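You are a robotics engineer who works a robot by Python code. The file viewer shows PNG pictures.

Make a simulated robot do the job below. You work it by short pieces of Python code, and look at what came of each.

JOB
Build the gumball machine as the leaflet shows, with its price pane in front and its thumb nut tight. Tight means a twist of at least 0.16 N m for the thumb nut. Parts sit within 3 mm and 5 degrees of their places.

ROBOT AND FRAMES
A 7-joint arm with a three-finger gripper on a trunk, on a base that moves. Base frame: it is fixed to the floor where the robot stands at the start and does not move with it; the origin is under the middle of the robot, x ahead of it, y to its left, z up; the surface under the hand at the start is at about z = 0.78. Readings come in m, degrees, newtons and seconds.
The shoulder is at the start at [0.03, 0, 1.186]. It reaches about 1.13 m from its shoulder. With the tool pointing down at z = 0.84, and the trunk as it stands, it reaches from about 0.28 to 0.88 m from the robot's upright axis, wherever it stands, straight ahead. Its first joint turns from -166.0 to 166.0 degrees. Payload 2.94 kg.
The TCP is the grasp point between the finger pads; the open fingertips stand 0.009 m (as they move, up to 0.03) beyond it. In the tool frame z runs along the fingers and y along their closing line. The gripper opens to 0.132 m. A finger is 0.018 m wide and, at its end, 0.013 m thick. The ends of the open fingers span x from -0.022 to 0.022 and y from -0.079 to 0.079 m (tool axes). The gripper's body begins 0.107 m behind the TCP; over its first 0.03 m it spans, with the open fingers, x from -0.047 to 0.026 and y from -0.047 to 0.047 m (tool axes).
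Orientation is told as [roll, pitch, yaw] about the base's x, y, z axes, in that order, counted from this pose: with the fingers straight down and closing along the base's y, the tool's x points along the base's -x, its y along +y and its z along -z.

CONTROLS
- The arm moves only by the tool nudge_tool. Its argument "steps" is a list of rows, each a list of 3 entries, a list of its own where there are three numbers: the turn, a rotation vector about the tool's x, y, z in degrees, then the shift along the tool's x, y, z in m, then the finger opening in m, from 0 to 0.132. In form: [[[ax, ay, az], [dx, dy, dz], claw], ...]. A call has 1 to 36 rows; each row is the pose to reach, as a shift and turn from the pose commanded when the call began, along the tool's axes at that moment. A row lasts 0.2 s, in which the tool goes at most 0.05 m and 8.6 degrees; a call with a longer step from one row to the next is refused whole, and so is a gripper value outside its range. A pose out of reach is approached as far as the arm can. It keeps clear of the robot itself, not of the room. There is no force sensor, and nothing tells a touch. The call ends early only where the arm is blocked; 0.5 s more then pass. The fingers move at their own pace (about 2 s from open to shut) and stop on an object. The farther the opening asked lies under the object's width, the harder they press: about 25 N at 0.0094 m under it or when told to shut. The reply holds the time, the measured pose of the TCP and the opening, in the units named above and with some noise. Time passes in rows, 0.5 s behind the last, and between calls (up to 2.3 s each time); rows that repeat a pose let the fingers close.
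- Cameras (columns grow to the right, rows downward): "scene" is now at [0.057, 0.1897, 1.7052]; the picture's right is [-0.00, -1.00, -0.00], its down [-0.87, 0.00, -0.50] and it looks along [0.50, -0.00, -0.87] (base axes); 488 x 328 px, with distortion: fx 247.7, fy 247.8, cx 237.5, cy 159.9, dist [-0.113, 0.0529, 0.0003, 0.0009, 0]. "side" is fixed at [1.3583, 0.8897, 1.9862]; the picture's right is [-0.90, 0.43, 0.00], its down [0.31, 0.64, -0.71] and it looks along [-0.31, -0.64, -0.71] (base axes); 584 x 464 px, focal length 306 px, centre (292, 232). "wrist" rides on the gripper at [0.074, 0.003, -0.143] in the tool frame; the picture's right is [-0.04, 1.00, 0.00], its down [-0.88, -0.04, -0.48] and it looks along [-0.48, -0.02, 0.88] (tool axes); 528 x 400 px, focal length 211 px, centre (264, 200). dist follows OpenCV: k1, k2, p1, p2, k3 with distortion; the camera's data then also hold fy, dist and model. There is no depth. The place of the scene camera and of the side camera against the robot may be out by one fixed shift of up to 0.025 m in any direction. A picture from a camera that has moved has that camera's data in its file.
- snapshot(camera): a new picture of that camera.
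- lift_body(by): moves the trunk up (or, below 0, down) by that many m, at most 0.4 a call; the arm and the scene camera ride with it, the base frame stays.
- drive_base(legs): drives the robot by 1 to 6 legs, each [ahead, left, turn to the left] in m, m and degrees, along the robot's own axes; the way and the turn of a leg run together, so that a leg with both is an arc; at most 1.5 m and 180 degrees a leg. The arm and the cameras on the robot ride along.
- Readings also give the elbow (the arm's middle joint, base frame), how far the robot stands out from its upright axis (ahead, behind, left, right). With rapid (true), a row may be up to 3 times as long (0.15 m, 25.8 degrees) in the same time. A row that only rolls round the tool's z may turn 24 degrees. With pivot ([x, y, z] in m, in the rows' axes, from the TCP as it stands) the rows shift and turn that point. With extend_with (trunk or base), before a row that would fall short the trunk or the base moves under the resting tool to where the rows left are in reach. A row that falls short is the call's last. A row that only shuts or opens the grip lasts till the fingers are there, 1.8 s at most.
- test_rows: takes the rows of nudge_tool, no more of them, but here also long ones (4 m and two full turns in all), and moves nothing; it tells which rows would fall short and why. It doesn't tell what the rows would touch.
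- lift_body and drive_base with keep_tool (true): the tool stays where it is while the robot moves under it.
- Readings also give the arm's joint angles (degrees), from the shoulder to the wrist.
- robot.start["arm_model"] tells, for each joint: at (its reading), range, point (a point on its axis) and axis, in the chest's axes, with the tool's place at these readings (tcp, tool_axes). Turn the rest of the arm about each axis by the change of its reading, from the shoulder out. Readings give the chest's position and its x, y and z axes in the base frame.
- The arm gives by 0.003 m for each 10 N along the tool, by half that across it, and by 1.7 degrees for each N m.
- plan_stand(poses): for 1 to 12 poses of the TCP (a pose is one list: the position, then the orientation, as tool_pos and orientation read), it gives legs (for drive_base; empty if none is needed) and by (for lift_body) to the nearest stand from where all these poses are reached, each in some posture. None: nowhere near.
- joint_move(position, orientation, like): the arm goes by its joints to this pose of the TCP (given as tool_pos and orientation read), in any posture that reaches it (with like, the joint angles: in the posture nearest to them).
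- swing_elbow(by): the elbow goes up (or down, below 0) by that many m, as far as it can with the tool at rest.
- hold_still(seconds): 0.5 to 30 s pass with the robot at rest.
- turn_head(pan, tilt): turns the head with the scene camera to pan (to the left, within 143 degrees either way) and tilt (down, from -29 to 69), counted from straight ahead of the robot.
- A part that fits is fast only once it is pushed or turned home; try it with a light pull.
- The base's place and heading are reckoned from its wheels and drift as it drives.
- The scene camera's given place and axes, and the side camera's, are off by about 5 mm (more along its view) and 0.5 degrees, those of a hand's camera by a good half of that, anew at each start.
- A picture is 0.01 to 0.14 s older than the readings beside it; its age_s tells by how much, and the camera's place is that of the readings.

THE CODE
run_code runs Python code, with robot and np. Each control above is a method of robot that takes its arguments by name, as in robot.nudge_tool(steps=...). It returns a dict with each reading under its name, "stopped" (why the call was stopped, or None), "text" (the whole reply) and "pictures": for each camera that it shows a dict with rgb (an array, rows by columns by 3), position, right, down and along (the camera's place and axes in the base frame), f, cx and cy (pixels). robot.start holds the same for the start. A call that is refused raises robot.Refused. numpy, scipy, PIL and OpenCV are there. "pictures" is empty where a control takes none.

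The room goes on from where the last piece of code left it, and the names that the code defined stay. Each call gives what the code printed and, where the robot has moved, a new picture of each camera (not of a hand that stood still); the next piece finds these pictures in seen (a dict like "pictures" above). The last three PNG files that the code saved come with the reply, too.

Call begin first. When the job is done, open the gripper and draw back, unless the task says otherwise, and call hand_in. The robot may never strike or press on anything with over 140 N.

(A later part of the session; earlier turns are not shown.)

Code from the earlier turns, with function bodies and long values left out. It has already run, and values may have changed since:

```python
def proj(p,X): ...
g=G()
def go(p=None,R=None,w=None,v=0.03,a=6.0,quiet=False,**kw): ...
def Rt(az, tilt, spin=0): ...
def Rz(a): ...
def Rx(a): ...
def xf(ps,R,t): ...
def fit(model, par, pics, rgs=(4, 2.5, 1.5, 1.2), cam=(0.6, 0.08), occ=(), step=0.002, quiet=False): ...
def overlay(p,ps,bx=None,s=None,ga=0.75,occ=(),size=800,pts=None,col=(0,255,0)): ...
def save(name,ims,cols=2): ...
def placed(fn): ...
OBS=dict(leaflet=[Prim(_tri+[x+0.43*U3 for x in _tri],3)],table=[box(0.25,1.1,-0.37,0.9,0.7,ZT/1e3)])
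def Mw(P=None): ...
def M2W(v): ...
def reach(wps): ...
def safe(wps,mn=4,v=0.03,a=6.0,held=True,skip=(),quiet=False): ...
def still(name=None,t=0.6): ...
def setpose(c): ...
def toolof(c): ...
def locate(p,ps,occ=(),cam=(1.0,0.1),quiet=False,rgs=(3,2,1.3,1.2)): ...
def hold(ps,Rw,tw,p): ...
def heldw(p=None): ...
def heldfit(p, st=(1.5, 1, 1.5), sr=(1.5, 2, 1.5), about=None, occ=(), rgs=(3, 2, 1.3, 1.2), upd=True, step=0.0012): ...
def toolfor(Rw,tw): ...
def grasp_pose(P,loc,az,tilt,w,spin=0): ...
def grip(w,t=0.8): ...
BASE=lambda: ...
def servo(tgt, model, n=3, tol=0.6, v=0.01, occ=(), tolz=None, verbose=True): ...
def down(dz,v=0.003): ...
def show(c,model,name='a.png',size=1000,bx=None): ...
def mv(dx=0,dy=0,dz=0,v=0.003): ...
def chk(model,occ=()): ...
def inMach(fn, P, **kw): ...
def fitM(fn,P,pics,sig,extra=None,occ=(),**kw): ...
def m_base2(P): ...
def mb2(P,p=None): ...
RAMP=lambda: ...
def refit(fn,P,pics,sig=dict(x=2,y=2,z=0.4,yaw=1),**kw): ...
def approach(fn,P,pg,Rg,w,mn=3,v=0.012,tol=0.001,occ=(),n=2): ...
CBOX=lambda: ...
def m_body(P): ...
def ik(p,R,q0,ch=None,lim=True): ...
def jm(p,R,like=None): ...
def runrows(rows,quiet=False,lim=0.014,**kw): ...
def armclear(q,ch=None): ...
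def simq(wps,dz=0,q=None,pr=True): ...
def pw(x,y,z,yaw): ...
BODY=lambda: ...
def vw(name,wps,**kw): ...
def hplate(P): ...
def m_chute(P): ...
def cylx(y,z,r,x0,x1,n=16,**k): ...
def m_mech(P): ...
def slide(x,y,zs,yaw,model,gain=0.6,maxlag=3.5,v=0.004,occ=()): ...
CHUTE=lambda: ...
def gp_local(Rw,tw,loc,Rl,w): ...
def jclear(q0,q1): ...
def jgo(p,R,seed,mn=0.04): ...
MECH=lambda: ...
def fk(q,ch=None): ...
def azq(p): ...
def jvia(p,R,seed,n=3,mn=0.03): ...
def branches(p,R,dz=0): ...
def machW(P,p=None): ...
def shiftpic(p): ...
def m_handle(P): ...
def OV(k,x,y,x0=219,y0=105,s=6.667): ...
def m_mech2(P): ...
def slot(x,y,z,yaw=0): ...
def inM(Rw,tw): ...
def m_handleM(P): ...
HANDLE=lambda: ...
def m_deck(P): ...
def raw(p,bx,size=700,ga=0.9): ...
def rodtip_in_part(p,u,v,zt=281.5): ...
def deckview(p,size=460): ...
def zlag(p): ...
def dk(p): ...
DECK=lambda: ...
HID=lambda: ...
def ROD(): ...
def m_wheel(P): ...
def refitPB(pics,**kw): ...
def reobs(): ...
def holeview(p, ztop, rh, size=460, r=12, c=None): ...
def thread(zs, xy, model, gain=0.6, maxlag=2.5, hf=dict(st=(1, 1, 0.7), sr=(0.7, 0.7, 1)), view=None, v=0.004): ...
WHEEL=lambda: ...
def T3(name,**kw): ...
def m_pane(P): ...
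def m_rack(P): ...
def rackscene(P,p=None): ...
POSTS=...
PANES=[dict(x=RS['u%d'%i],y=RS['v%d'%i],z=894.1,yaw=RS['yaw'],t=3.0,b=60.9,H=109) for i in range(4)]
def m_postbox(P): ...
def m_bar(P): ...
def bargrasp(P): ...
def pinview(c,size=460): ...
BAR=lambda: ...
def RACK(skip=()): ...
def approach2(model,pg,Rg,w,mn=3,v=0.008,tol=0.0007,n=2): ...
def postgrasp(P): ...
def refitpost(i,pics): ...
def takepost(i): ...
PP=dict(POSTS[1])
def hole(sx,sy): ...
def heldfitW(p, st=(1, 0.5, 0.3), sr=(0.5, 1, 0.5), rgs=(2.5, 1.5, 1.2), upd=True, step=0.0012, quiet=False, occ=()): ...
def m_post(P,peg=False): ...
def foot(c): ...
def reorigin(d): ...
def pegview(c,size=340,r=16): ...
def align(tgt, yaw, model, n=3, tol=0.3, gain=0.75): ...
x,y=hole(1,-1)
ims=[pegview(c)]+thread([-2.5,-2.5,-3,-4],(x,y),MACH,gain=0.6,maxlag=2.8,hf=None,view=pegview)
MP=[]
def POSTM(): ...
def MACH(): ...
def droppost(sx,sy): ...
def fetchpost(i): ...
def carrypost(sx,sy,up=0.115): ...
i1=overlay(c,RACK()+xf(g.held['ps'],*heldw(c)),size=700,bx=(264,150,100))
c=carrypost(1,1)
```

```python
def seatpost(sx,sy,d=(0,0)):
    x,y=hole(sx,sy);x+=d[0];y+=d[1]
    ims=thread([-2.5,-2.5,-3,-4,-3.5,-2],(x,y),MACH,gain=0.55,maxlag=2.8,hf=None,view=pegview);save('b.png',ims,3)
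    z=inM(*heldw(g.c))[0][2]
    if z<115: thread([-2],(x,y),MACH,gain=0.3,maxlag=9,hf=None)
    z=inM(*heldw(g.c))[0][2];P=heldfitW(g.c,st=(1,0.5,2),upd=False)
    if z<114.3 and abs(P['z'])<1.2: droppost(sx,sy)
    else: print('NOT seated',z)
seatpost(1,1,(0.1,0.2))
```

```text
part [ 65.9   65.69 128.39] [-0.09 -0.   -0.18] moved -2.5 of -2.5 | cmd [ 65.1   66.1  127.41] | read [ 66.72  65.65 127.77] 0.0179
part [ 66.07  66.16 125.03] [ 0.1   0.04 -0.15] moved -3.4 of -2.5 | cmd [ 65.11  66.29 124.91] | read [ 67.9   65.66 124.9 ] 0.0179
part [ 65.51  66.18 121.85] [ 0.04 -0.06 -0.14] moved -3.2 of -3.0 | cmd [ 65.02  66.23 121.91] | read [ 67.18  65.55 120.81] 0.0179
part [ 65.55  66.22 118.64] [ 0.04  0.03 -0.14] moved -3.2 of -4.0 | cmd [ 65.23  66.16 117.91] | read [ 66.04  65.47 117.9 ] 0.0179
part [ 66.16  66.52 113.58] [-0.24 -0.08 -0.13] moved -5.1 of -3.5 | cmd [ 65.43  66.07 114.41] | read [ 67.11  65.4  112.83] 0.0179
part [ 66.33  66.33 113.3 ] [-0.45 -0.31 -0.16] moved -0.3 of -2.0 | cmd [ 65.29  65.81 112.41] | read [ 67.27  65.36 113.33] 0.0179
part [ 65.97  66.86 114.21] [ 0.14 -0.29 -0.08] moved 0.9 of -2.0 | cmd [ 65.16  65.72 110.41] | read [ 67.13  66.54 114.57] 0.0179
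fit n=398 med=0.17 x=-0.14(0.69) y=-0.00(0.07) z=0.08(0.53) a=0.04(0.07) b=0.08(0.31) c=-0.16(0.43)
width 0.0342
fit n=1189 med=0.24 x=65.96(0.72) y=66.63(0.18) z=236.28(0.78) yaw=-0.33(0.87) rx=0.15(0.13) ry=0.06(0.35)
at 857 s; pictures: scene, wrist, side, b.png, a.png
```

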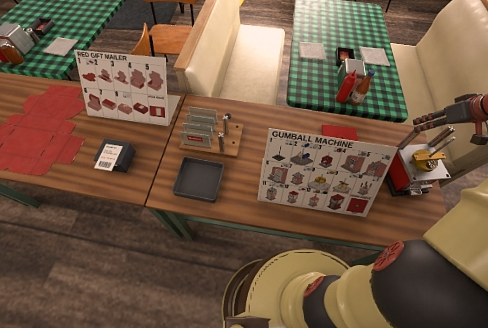

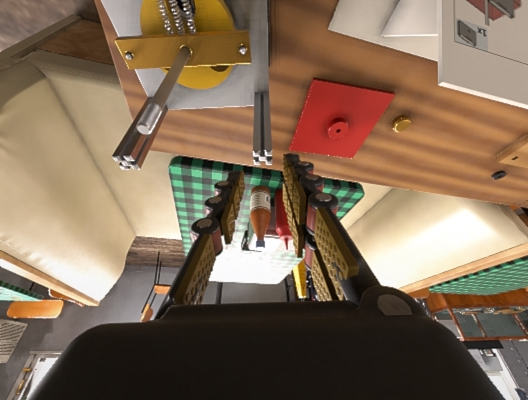

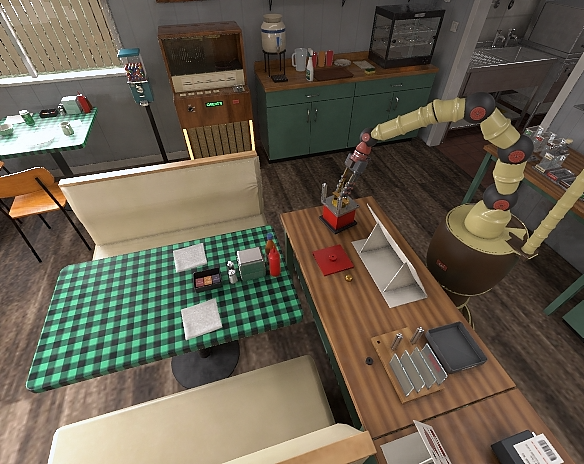

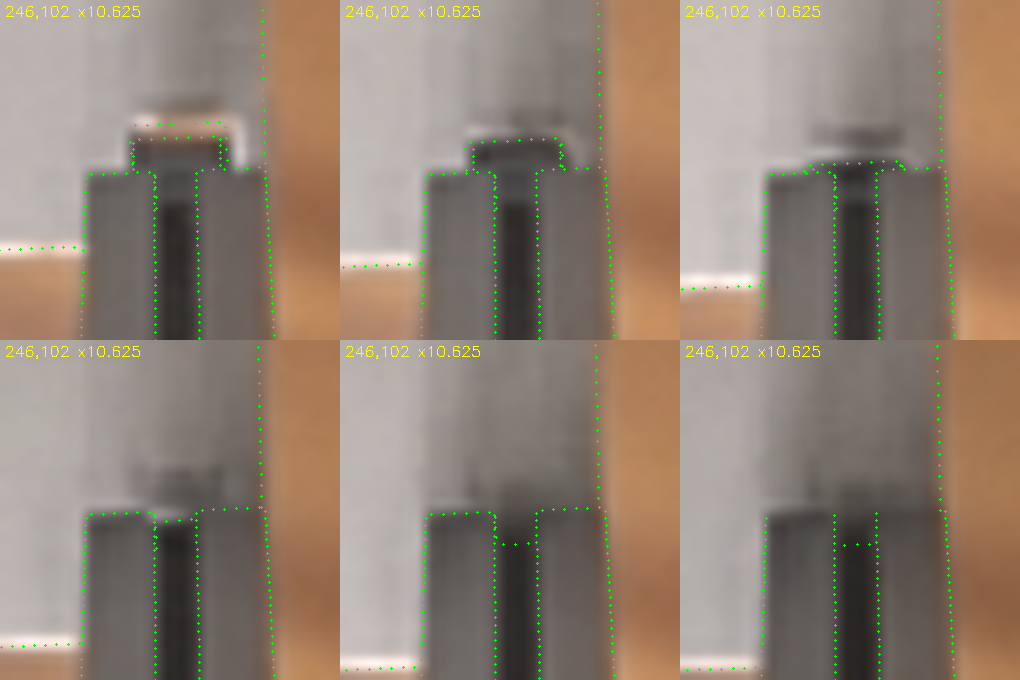

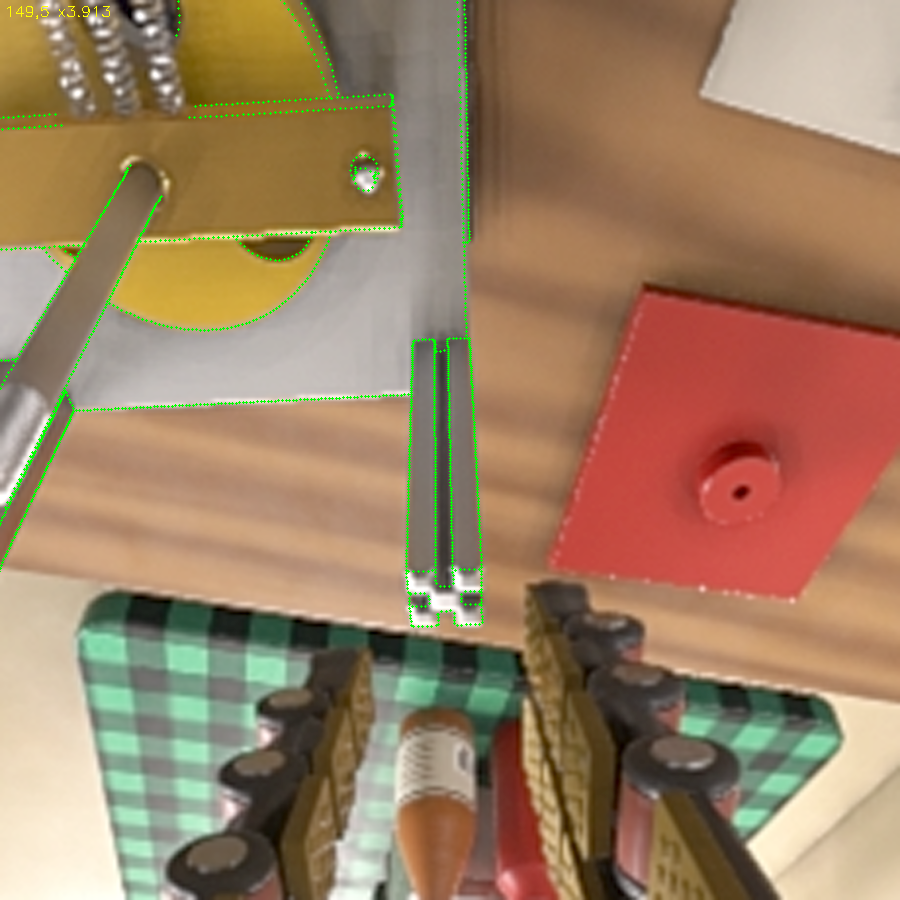

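```python
p,c=fetchpost(2);reorigin((0,0,-122.4));i1=overlay(c,RACK()+xf(g.held['ps'],*heldw(c)),size=700,bx=(264,150,100))
c=carrypost(-1,-1);print(hole(-1,-1))
save('a.png',[i1,pegview(c,700)])
```

```text
p0 [-10.1, 25.2, 33.9, 69.4, 33.1, 47.3, -92.1]
fit n=1543 med=0.18 
 located: vs reading [ 1.18 -0.7  -0.12] vs cmd [ 1.87 -1.33  0.43] [ 0.15  0.07 -0.26]
fit n=3667 med=0.19 rx=0.19(0.28) ry=0.28(0.11) x=770.84(0.12) y=592.39(0.25) z=908.73(0.29) yaw=-8.46(0.49)
 grasp err [ 0.4  0.5 -1.5] reading [ 0.2  0.9 -0.5] [0.2  0.12 0.24]
 grasp err [ 0.5 -0.6 -0.3] reading [ 0.5 -0.2  0. ] [0.21 0.12 0.25]
width 0.0225
width 0.018
fit n=1327 med=0.23 
 located: vs reading [ 0.75 -0.94 -0.81] vs cmd [-0.52 -0.74 -0.89] [0.16 0.18 0.34]
fit n=1054 med=0.19 
 located: vs reading [-0.17 -0.41 -0.28] vs cmd [-0.39 -0.68 -1.28] [0.03 0.09 0.27]
  rise [-0.4 -0.7 -1.3]
fit n=1082 med=0.17 
 located: vs reading [ 0.35  0.03 -0.7 ] vs cmd [-1.03 -0.83  0.55] [0.   0.05 0.29]
  rise [-1.  -0.8  0.6]
fit n=1090 med=0.19 
 located: vs reading [ 0.57 -1.09 -0.57] vs cmd [-0.42 -0.33  0.51] [-0.07  0.06  0.25]
  rise [-0.4 -0.3  0.5]
[-10.  22.  32.  68.  30.  53. -87.] [650.  87.  -0.]
[  3.  15.  33.  68.  28.  64. -95.] [585. 111.  -0.]
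[ 33.  12.  33.  61.  26.  68. -81.] [409. 126.  -0.]
[ 64.  14.  33.  56.  25.  70. -77.] [380. 145.  -0.]
[ 65.  16.  38.  62.  28.  58. -84.] [324. 261.  -0.]
[ 65.  19.  38.  64.  29.  54. -87.] [294. 251.  -0.]
pp [64.0, 21.3, 31.1, 70.1, 30.3, 52.4, -87.7]
fit n=1739 med=0.22 
 located: vs reading [-0.58  0.27 -0.03] vs cmd [ 3.3  -1.12 -2.62] [-0.06  0.03  0.3 ]
part [-65.6  -65.81 135.74] [-0.12  0.08  0.43] | cmd [-68.52 -64.54 136.62] [ 0.06 -0.03 -0.15] | reading [-64.71 -66.83 136.66] w 0.018
fit n=414 med=0.14 x=0.23(0.39) y=0.53(0.07) z=0.09(0.26) a=-0.48(0.08) b=-0.26(0.21) c=-0.11(0.41)
part [-65.29 -65.66 131.21] [ 0.16 -0.08 -0.18] | cmd [-68.33 -64.78 131.39] [ 0.17 -0.1  -0.43] | reading [-64.93 -66.6  131.96] w 0.018
part [-65.23 -66.69 131.  ] [ 0.16 -0.05 -0.19] | cmd [-68.41 -65.08 131.03] [ 0.17 -0.1  -0.43] | reading [-64.82 -66.44 131.04] w 0.018
part [-66.08 -66.01 130.9 ] [ 0.16 -0.13 -0.19] | cmd [-68.54 -64.6  130.78] [ 0.17 -0.1  -0.43] | reading [-66.47 -66.6  130.93] w 0.018
part [-64.94 -65.25 130.93] [ 0.12 -0.07 -0.18] | cmd [-68.04 -64.63 130.58] [ 0.17 -0.1  -0.43] | reading [-64.51 -65.74 131.67] w 0.018
(np.float64(-65.40507558871944), np.float64(-66.04948541088785))
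at 895 s; pictures: scene, wrist, side, a.png
```

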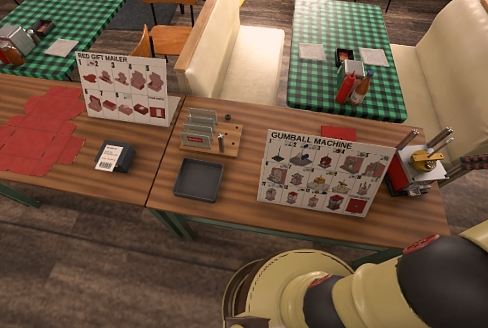

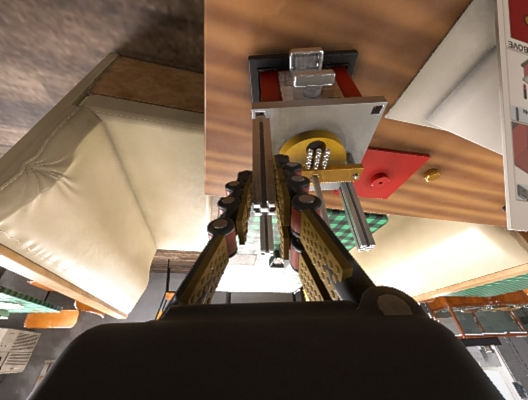

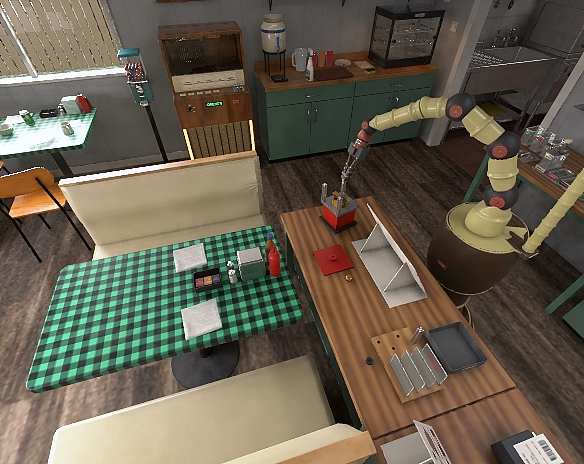

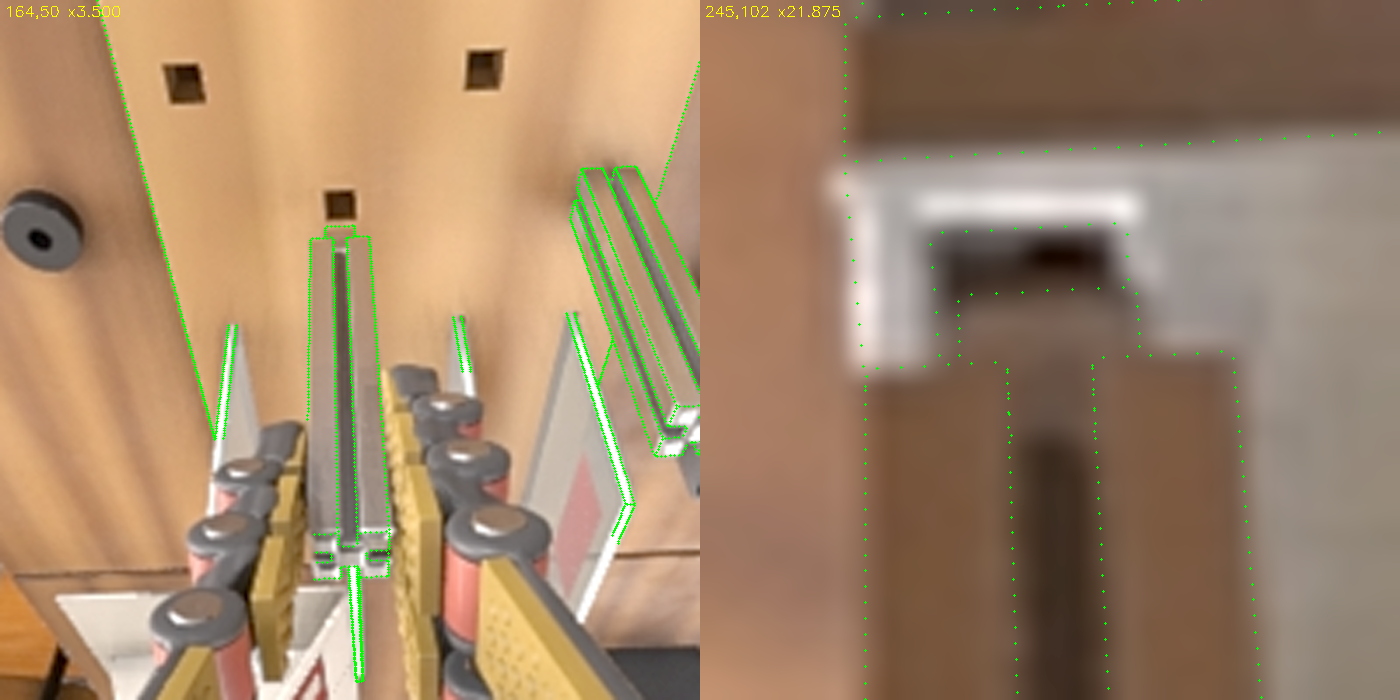

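```python
seatpost(-1,-1,(-0.1,-0.1))
```

```text
part [-65.83 -66.27 128.67] [ 0.1  -0.06 -0.2 ] moved -2.3 of -2.5 | cmd [-68.35 -65.12 128.08] | read [-65.25 -66.41 129.33] 0.018
part [-65.55 -65.43 126.4 ] [ 0.16 -0.12 -0.19] moved -2.3 of -2.5 | cmd [-68.17 -65.05 125.58] | read [-66.03 -65.39 126.92] 0.018
part [-65.21 -65.93 122.74] [ 0.13 -0.11 -0.19] moved -3.7 of -3.0 | cmd [-68.15 -65.45 122.58] | read [-65.22 -66.71 122.74] 0.018
part [-64.93 -66.13 118.72] [ 0.16 -0.08 -0.18] moved -4.0 of -4.0 | cmd [-68.31 -65.57 118.58] | read [-64.81 -66.35 118.65] 0.018
part [-65.39 -66.24 115.16] [ 0.15 -0.2  -0.2 ] moved -3.6 of -3.5 | cmd [-68.62 -65.58 115.08] | read [-65.11 -67.39 115.66] 0.018
part [-65.24 -66.32 113.86] [ 0.15 -0.41 -0.2 ] moved -1.3 of -2.0 | cmd [-68.69 -65.53 113.08] | read [-64.29 -66.85 114.73] 0.018
part [-65.31 -66.3  112.82] [ 0.17 -0.3  -0.23] moved -1.0 of -2.0 | cmd [-68.77 -65.48 111.08] | read [-64.7  -67.04 112.88] 0.018
fit n=396 med=0.15 x=-0.22(0.71) y=0.02(0.07) z=0.10(0.53) a=0.10(0.08) b=-0.03(0.35) c=-0.01(0.41)
width 0.0345
fit n=2038 med=0.21 x=-66.54(0.73) y=-66.30(0.19) z=236.01(0.79) yaw=0.01(0.74) rx=0.00(0.12) ry=-0.21(0.38)
at 907 s; pictures: scene, wrist, side, b.png, a.png
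```

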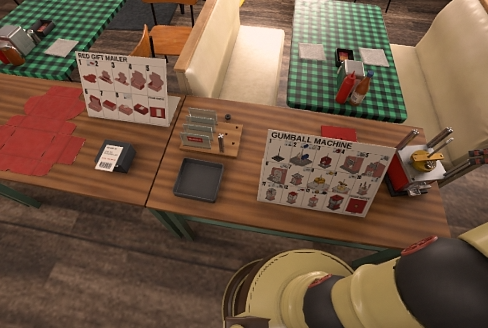

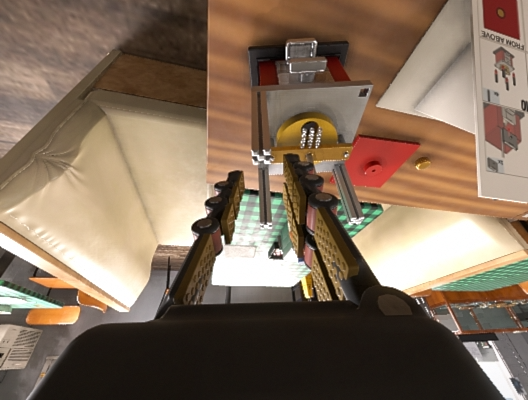

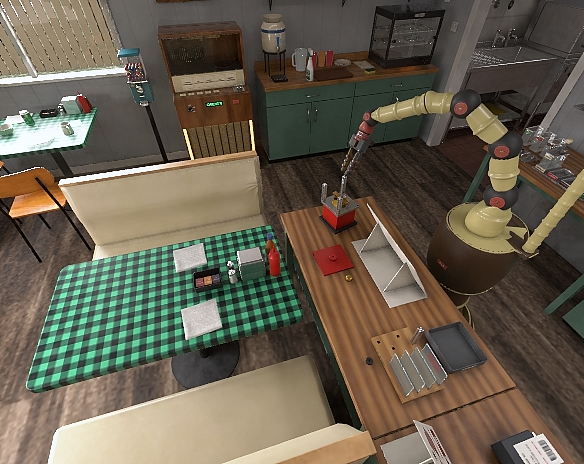

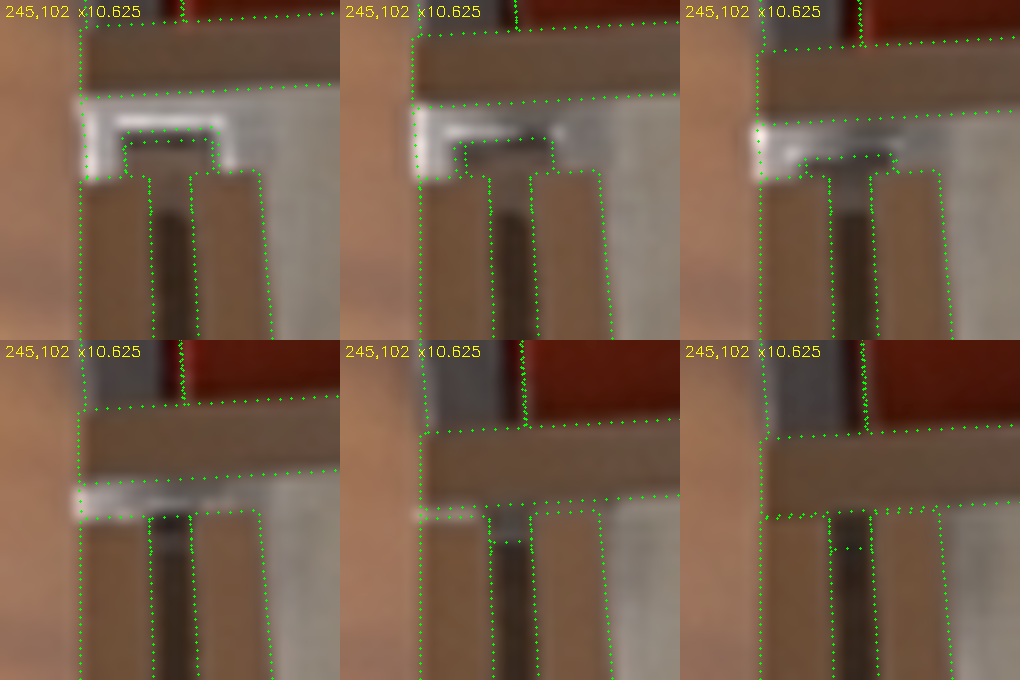

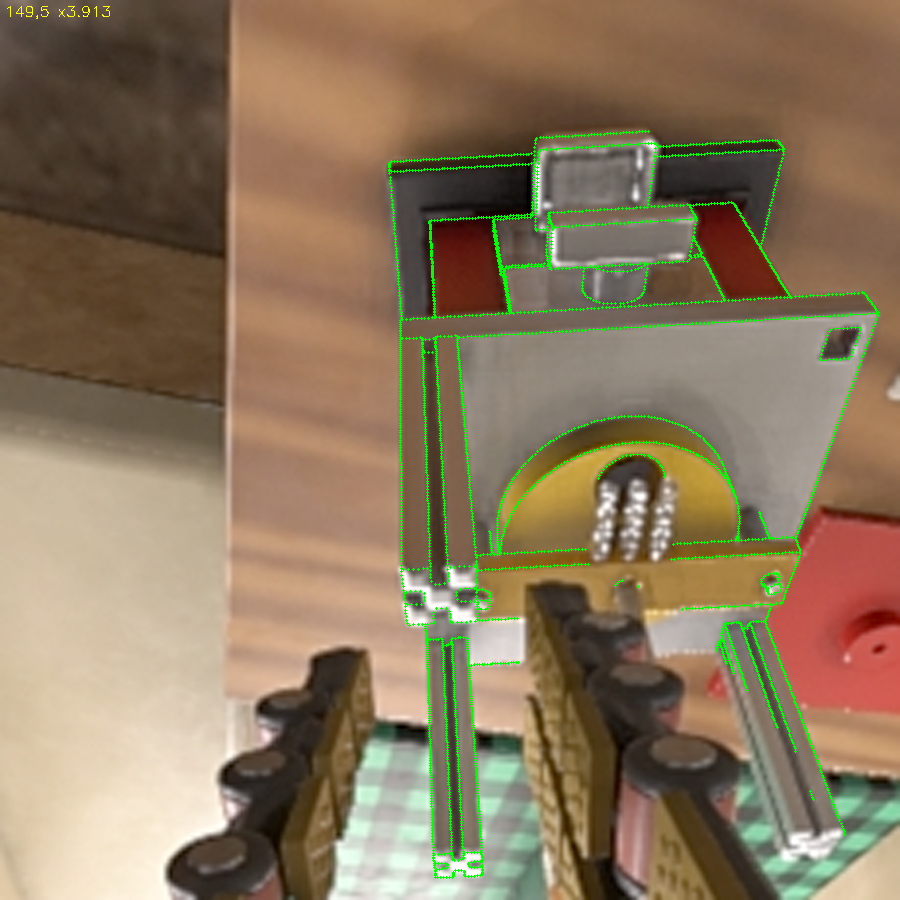

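```python
p,c=fetchpost(0);reorigin((0,0,-122.4));i1=overlay(c,RACK()+xf(g.held['ps'],*heldw(c)),size=700,bx=(264,150,100))
c=carrypost(-1,1);print(hole(-1,1))
save('a.png',[i1,pegview(c,700)])
```

```text
p0 [-13.0, 13.5, 40.1, 81.9, 37.1, 40.6, -95.4]
fit n=1320 med=0.20 
 located: vs reading [ 1.18 -1.06 -0.45] vs cmd [ 0.39 -2.95  1.93] [0.03 0.22 0.17]
fit n=3077 med=0.18 rx=0.11(0.18) ry=0.11(0.12) x=684.20(0.13) y=606.32(0.21) z=908.85(0.27) yaw=-8.96(0.52)
 grasp err [ 0.6  2.6 -2.5] reading [ 0.3  3.1 -1.2] [-0.09 -0.11  0.18]
 grasp err [-0.3  0.5 -0.3] reading [-0.2  2.   0.3] [-0.08 -0.1   0.21]
width 0.0223
width 0.018
fit n=1022 med=0.24 
 located: vs reading [-0.42 -1.91  0.02] vs cmd [ 0.34  2.52 -2.06] [-0.24  0.    0.18]
fit n=805 med=0.25 
 located: vs reading [ 0.69 -0.76 -0.28] vs cmd [-0.41  2.63 -3.05] [-0.22 -0.08  0.17]
  rise [-0.4  2.6 -3.1]
fit n=830 med=0.25 
 located: vs reading [ 0.72 -0.68 -1.13] vs cmd [ 0.78  3.59 -3.  ] [-0.23  0.03  0.19]
  rise [ 0.8  3.6 -3. ]
fit n=872 med=0.26 
 located: vs reading [-0.23 -1.41  0.88] vs cmd [-0.59  2.66 -0.76] [-0.18  0.02  0.25]
  rise [-0.6  2.7 -0.8]
[-13.  10.  35.  83.  33.  47. -89.] [659.  68.  -0.]
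[  3.  15.  32.  69.  28.  64. -95.] [585.  97.  -0.]
[ 33.  12.  33.  62.  26.  68. -81.] [409. 126.  -0.]
[ 59.  -4.  36.  79.  25.  61. -75.] [392. 162.  -0.]
[ 59.   1.  39.  86.  31.  48. -84.] [322. 268.  -0.]
[ 59.   3.  39.  88.  33.  43. -88.] [292. 248.  -0.]
pp [59.2, 2.1, 39.4, 89.2, 34.3, 43.0, -89.2]
fit n=2277 med=0.25 
 located: vs reading [ 0.52  0.82 -1.07] vs cmd [-1.11  3.04 -2.12] [-0.27 -0.24  0.08]
part [-65.6   66.15 133.08] [0.22 0.26 0.16] | cmd [-65.36  62.93 136.09] [0.29 0.21 0.07] | reading [-65.48  65.89 133.98] w 0.018
fit n=390 med=0.16 x=0.21(0.38) y=0.01(0.07) z=0.07(0.27) a=-0.03(0.08) b=-0.15(0.23) c=-0.06(0.41)
part [-65.4   65.09 130.38] [-0.22 -0.25  0.19] | cmd [-65.51  62.29 133.51] [ 0.08 -0.05  0.07] | reading [-65.71  64.72 131.13] w 0.018
part [-65.43  65.15 130.34] [-0.22 -0.25  0.19] | cmd [-65.77  62.6  133.57] [ 0.08 -0.05  0.07] | reading [-65.7   64.72 131.13] w 0.018
part [-63.91  65.75 130.86] [-0.29 -0.32  0.18] | cmd [-66.01  62.86 133.65] [ 0.08 -0.05  0.07] | reading [-64.82  65.97 132.46] w 0.018
part [-65.77  65.82 129.92] [-0.25 -0.25  0.19] | cmd [-67.39  62.68 133.47] [ 0.08 -0.05  0.07] | reading [-65.94  65.72 131.63] w 0.018
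(np.float64(-65.74948541088786), np.float64(65.50507558871945))
at 946 s; pictures: scene, wrist, side, a.png
```

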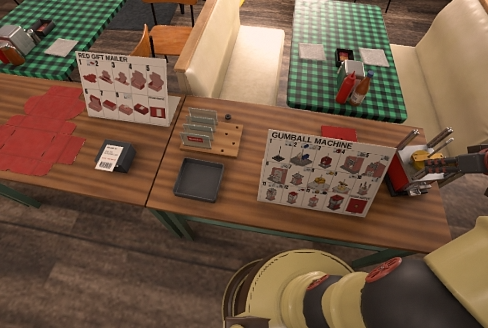

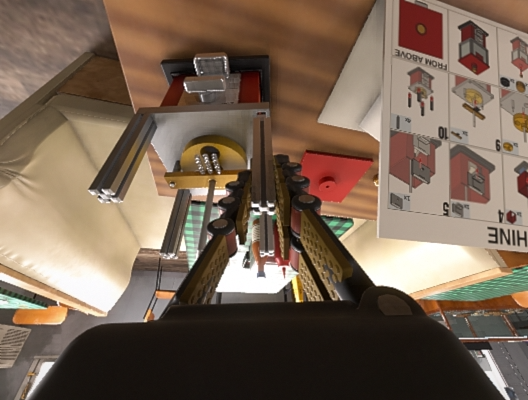

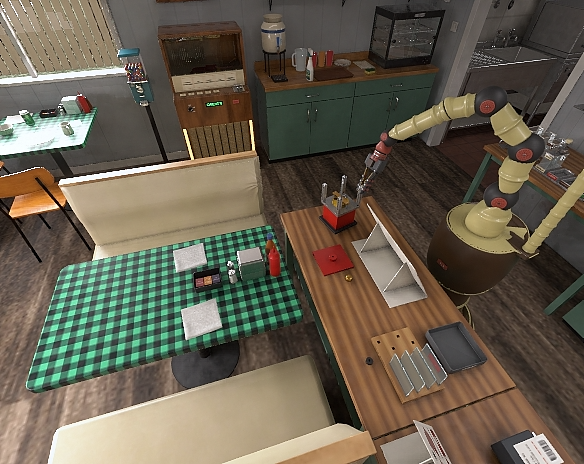

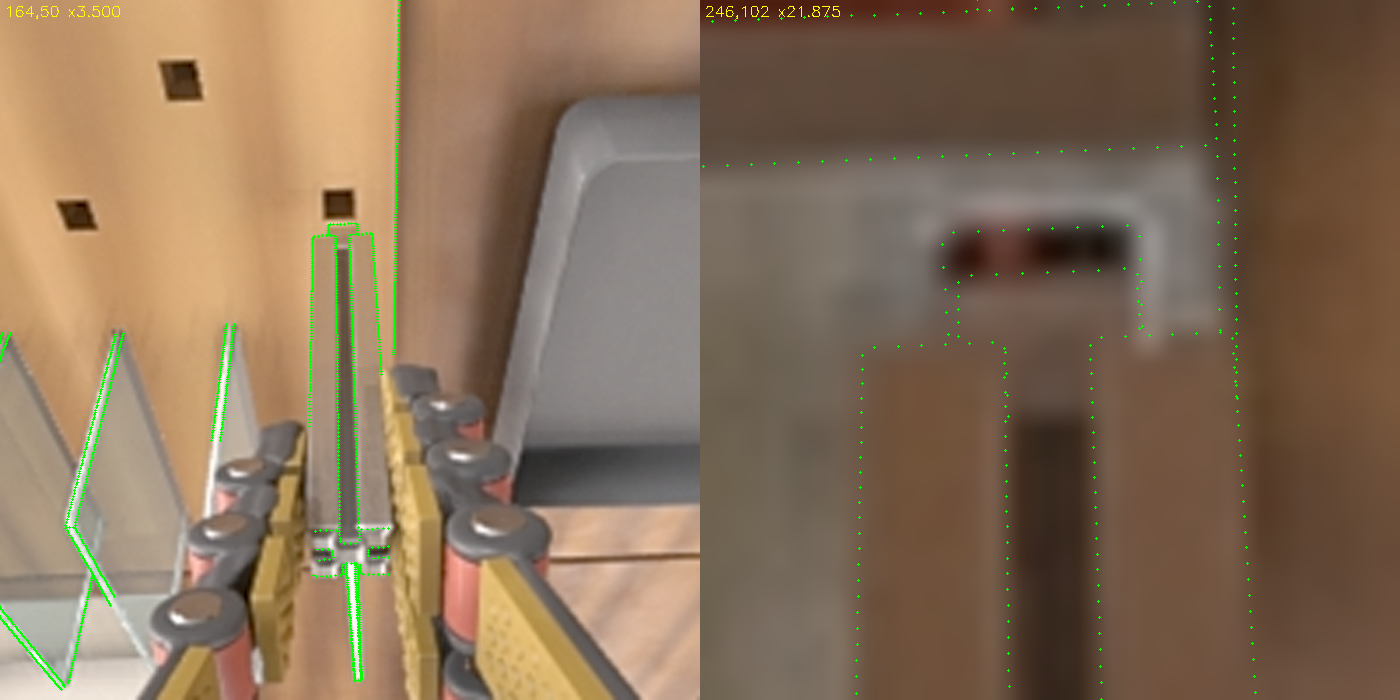

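```python
def thread(zs,xy,model,gain=0.6,maxlag=2.5,hf=None,view=None,v=0.004,base=None):
    ims=[]
    if base is None: base=inM(*heldw(g.c))[0][2]-inM(*heldw())[0][2]
    g.base=base;g.lag=0
    for dz in zs:
        pm=inM(*heldw(g.c))[0];mv(gain*(xy[0]-pm[0]),gain*(xy[1]-pm[1]),dz,v=v)
        p=still()
        if hf is not None: heldfitW(p,upd=False,**hf)
        c=locate(p,model(),quiet=True);g.c=c;pn_=inM(*heldw(c));g.lag=pn_[0][2]-inM(*heldw())[0][2]-base
        print('part',*pn_,'moved %.1f of %.1f lag %.1f'%(pn_[0][2]-pm[2],dz,g.lag),'| cmd',inM(*heldw())[0],'| read',inM(*heldw(p))[0],p['width'])
        if view: ims.append(view(c))
        if g.lag>maxlag: print('lag');break
    return ims
x,y=hole(-1,1)
ims=thread([-2.2,-2.5,-3,-4,-3.5,-2,-2],(x,y+0.1),MACH,gain=0.5,maxlag=2.6,view=pegview);save('b.png',ims,4)
z=inM(*heldw(g.c))[0][2];P=heldfitW(g.c,st=(1,0.5,2),upd=False)
if z<114.3 and abs(P['z'])<1.2:
    mv(0,0,max(0,g.lag-0.5));droppost(-1,1)
```

```text
part [-65.25  65.32 127.66] [-0.23 -0.28  0.13] moved -2.3 of -2.2 lag -0.1 | cmd [-67.38  62.57 131.27] | read [-65.85  64.9  128.98] 0.018
part [-66.3   65.48 126.02] [-0.23 -0.25  0.14] moved -1.6 of -2.5 lag 0.8 | cmd [-67.63  62.72 128.77] | read [-67.09  65.75 127.12] 0.018
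part [-65.33  65.09 123.84] [-0.08 -0.35  0.13] moved -2.2 of -3.0 lag 1.6 | cmd [-67.36  62.78 125.77] | read [-66.09  64.62 125.  ] 0.018
part [-66.63  65.85 119.27] [-0.14 -0.14  0.1 ] moved -4.6 of -4.0 lag 1.1 | cmd [-67.57  63.04 121.77] | read [-67.52  65.55 120.91] 0.018
part [-66.14  65.74 115.46] [-0.16  0.1   0.07] moved -3.8 of -3.5 lag 0.7 | cmd [-67.13  62.91 118.27] | read [-66.56  66.22 116.19] 0.018
part [-66.07  65.69 113.25] [-0.15  0.07  0.06] moved -2.2 of -2.0 lag 0.5 | cmd [-66.93  62.85 116.27] | read [-66.49  66.17 114.19] 0.018
part [-66.1   65.55 112.34] [-0.07  0.03  0.1 ] moved -0.9 of -2.0 lag 1.6 | cmd [-66.77  62.8  114.27] | read [-65.8   65.16 113.59] 0.018
fit n=372 med=0.14 x=0.06(0.73) y=-0.03(0.07) z=-0.17(0.57) a=-0.04(0.08) b=-0.52(0.35) c=-0.16(0.42)
width 0.0344
fit n=2670 med=0.25 x=-65.91(0.73) y=65.83(0.19) z=235.50(0.80) yaw=-0.24(0.89) rx=-0.06(0.12) ry=-0.40(0.80)
at 959 s; pictures: scene, wrist, side, b.png, a.png
```

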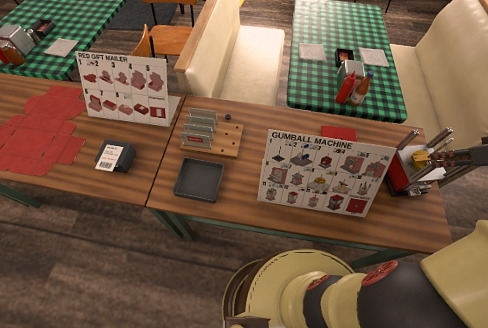

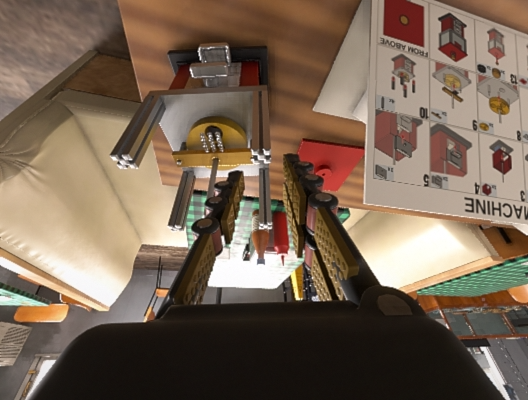

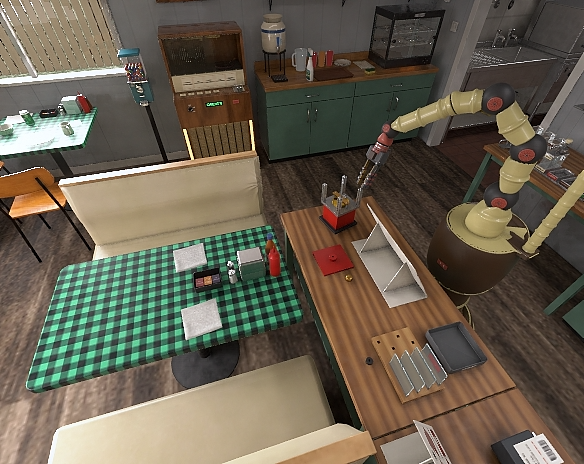

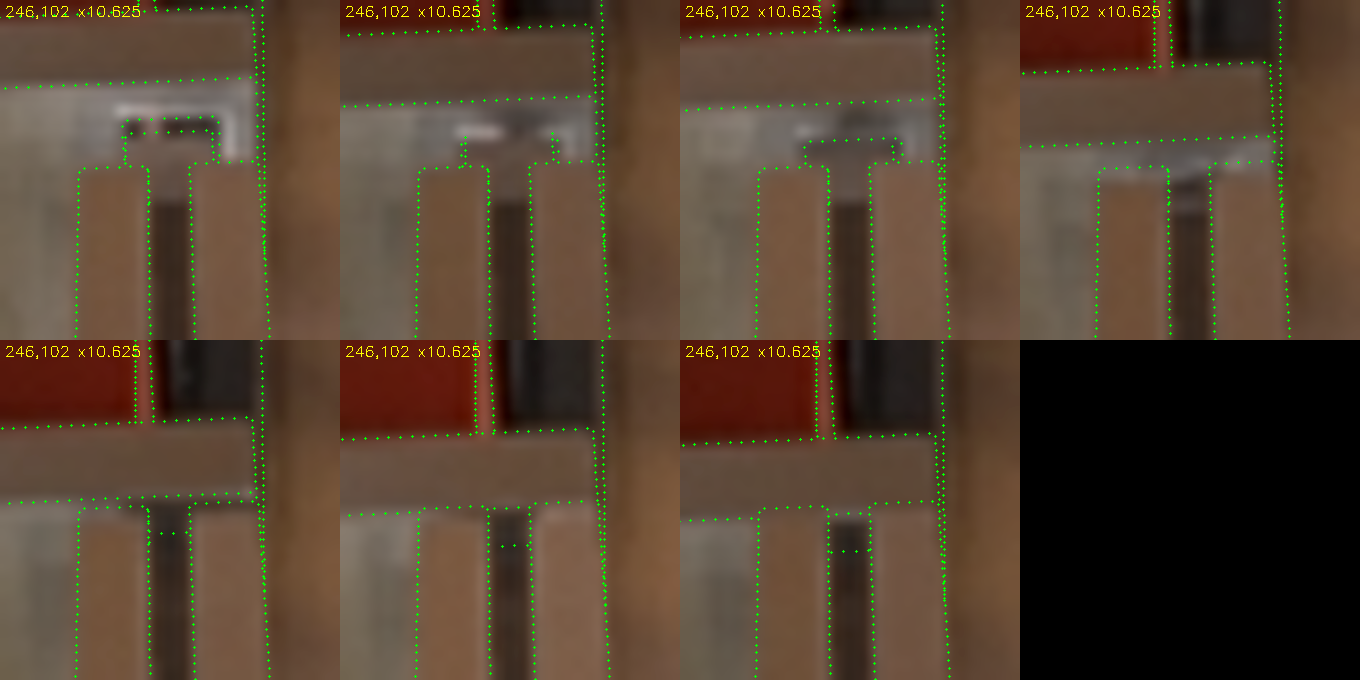

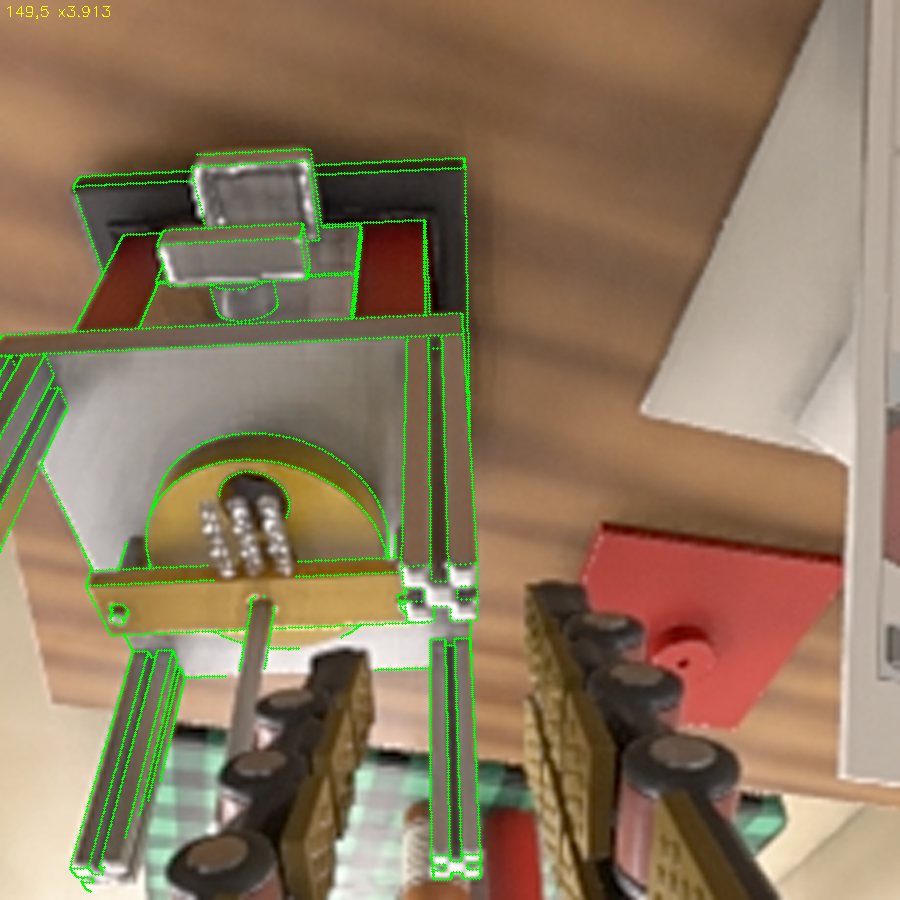

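```python
pa=vw('q0',[(M2W((-70,50,345)),Rt(6,15,0),0.132),(M2W((-10,0,325)),Rt(6,0,0))],mn=10)
pb=vw('q1',[(M2W((0,0,345)),Rt(50,0,0)),(M2W((0,-10,325)),Rt(96,0,0))],mn=10)
pc2=vw('q2',[(M2W((-20,-10,345)),Rt(50,10,0)),(M2W((-100,0,340)),Rt(6,30,0)),(M2W((-110,0,270)),Rt(6,55,0))],mn=10)
def mposts(P,p=None):
    ps=BASE()+BODY()+HANDLE()+DECK()+WHEEL()+BAR()
    for i,Q in enumerate(MP):
        Q=dict(Q,x=P['x%d'%i],y=P['y%d'%i],z=P['z%d'%i],yaw=P['w%d'%i],rx=P['a%d'%i],ry=P['b%d'%i],a=P['a'],gw=P['gw'],gd=P['gd']);ps+=inMach(m_post,Q)(Q)
    return ps
par=dict(a=(8.85,.3),gw=(2.05,.3),gd=(4.9,.5))
for i,Q in enumerate(MP): par.update({'x%d'%i:(Q['x'],1),'y%d'%i:(Q['y'],1),'z%d'%i:(236,1),'w%d'%i:(0.15,1.5),'a%d'%i:(0,0.15),'b%d'%i:(0,0.15)})
PQ,cs=fit(mposts,par,[pa,pb,pc2],rgs=(3,2,1.3,1.2),cam=(1.0,0.12))
save('a.png',[overlay(c,mposts(PQ),size=750) for c in cs])
```

```text
q0 [47.9, 22.6, 23.0, 65.8, 0.1, 68.3, -53.4]
q1 [47.9, 25.0, 21.6, 63.4, 0.3, 69.7, -143.6]
q2 [75.9, 8.8, 43.0, 85.4, 70.4, 59.5, -129.5]
fit n=7948 med=0.25 a=8.90(0.02) gw=2.00(0.04) gd=5.10(0.14) x0=65.73(0.19) y0=-64.85(0.11) z0=236.12(0.29) w0=1.28(0.40) a0=0.00(0.07) b0=-0.07(0.12) x1=65.70(0.17) y1=65.70(0.14) z1=235.94(0.27) w1=-1.95(0.45) a1=-0.05(0.09) b1=-0.03(0.11) x2=-65.73(0.13) y2=-66.21(0.11) z2=234.97(0.21) w2=-0.13(0.28) a2=-0.17(0.07) b2=0.01(0.09) x3=-65.70(0.12) y3=65.68(0.13) z3=234.73(0.21) w3=0.66(0.36) a3=0.03(0.08) b3=-0.02(0.08)
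at 972 s; pictures: scene, wrist, side, a.png
```

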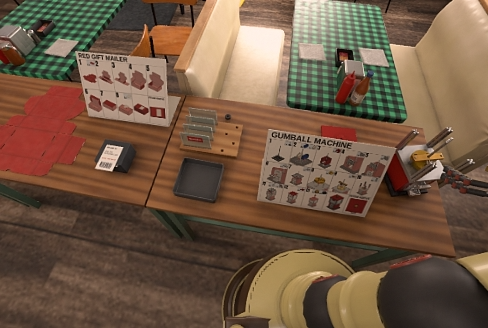

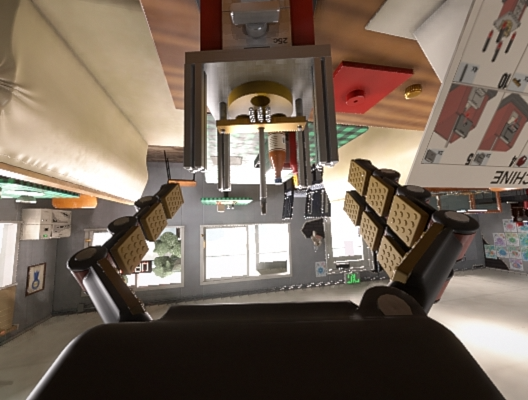

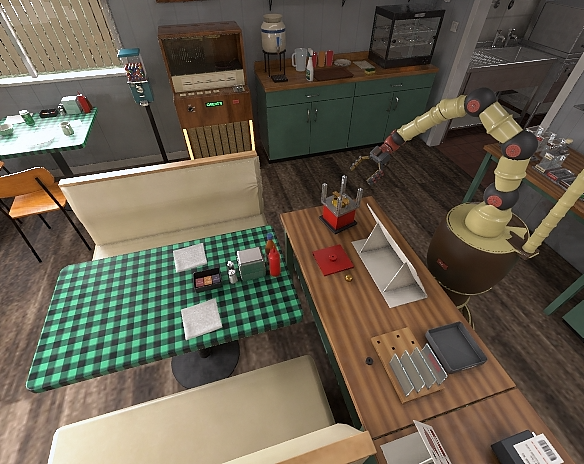

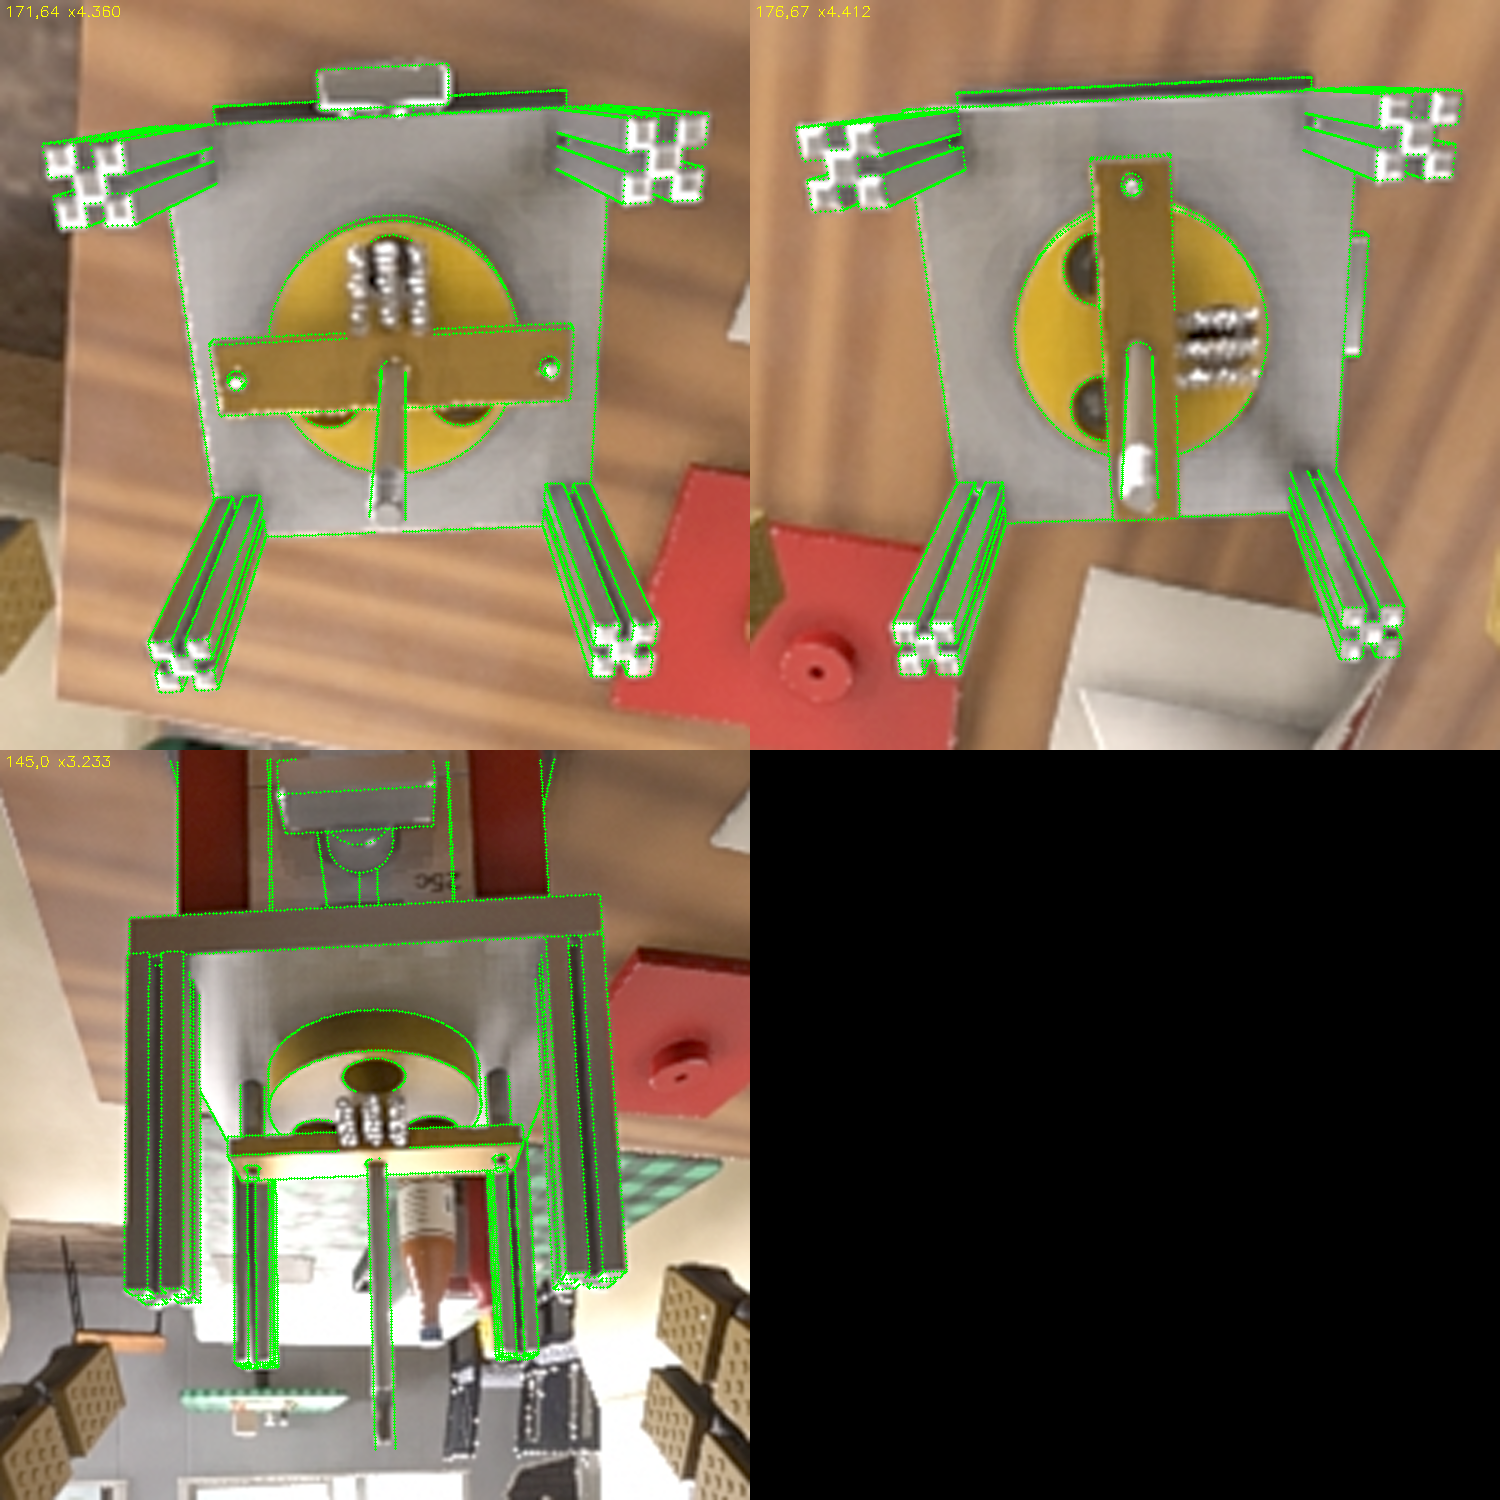

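```python
for i,Q in enumerate(MP): Q.update(x=PQ['x%d'%i],y=PQ['y%d'%i],z=235.6,yaw=0.6*PQ['w%d'%i],a=8.9,gw=2.0,gd=5.05,L=109)
def panegrasp(P): return grasp_pose(P,(0,3,-35),90,10,0.003,0)
def topane(i):
    pg,Rg=panegrasp(PANES[i])
    wps=[(np.array([g.pc[0],g.pc[1],1.17]),Rt(azt(),20,0),0.02),(np.array([0.73,0.08,1.18]),Rt(50,15,0)),(np.array([0.76,0.50,1.12]),Rg),(pg+[0,0,0.065],Rg)]
    simq(wps+[(pg,Rg)]);p=vw('p0',wps,mn=10);c=locate(p,RACK());setpose(c)
    P=PANES[i];others=RACK([('pane',i)])
    Q,cs=fit(lambda Q,p=None: placed(m_pane)(Q)+others,{k:(v,dict(x=1,y=1,z=0.5,yaw=0.5,ry=0.7).get(k,0)) for k,v in dict(dict(rx=0,ry=0),**P).items()},[p,g.pics['t1'],g.pics['t2']],cam=(0.9,0.12),rgs=(2.5,1.5,1.2),step=0.003)
    print('was',{k:round(P[k],2) for k in('x','y','z','yaw')})
    assert abs(Q['x']-P['x'])<1.5 and abs(Q['y']-P['y'])<2.5
    P.update({k:Q[k] for k in('x','y','yaw')});pg,Rg=panegrasp(P)
    c=approach2(RACK,pg,Rg,0.02,mn=3,tol=0.0006);return c
def azt(): y=g.Rc[:,1];return np.degrees(np.arctan2(y[1],y[0]))-90
print(azt())
c=topane(3)
save('a.png',[overlay(c,RACK(),size=1000,bx=(264,170,165))])
```

```text
6.000000000000014
[ 63.   6.  30.  77.  21.  61. -78.] [367. 313.  -0.]
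[ 29.  16.  32.  56.  15.  73. -83.] [367. 142.  -0.]
[ -9.  16.  34.  60.  10.  66. -76.] [444. 126.  -0.]
[-22.  46.  31.  36.  10.  63. -63.] [690.  99.  -0.]
[-22.  50.  34.  33.  10.  59. -63.] [696. 116.  -0.]
p0 [-22.1, 47.0, 19.4, 50.2, 9.7, 57.9, -63.4]
fit n=1069 med=0.29 
 located: vs reading [-0.91  0.66 -0.71] vs cmd [-1.51  4.86 -0.15] [-0.29 -0.28  0.41]
fit n=2404 med=0.19 ry=-0.01(0.16) x=831.51(0.11) y=692.78(0.27) z=894.28(0.44) yaw=-9.22(0.08)
was {'x': np.float64(831.57), 'y': np.float64(692.68), 'z': 894.1, 'yaw': np.float64(-8.95)}
 grasp err [ 0.5 -0.2 -0.6] reading [ 0.2 -0.  -0.9] [ 0.11  0.03 -0.44]
at 986 s; pictures: scene, wrist, side, a.png
```

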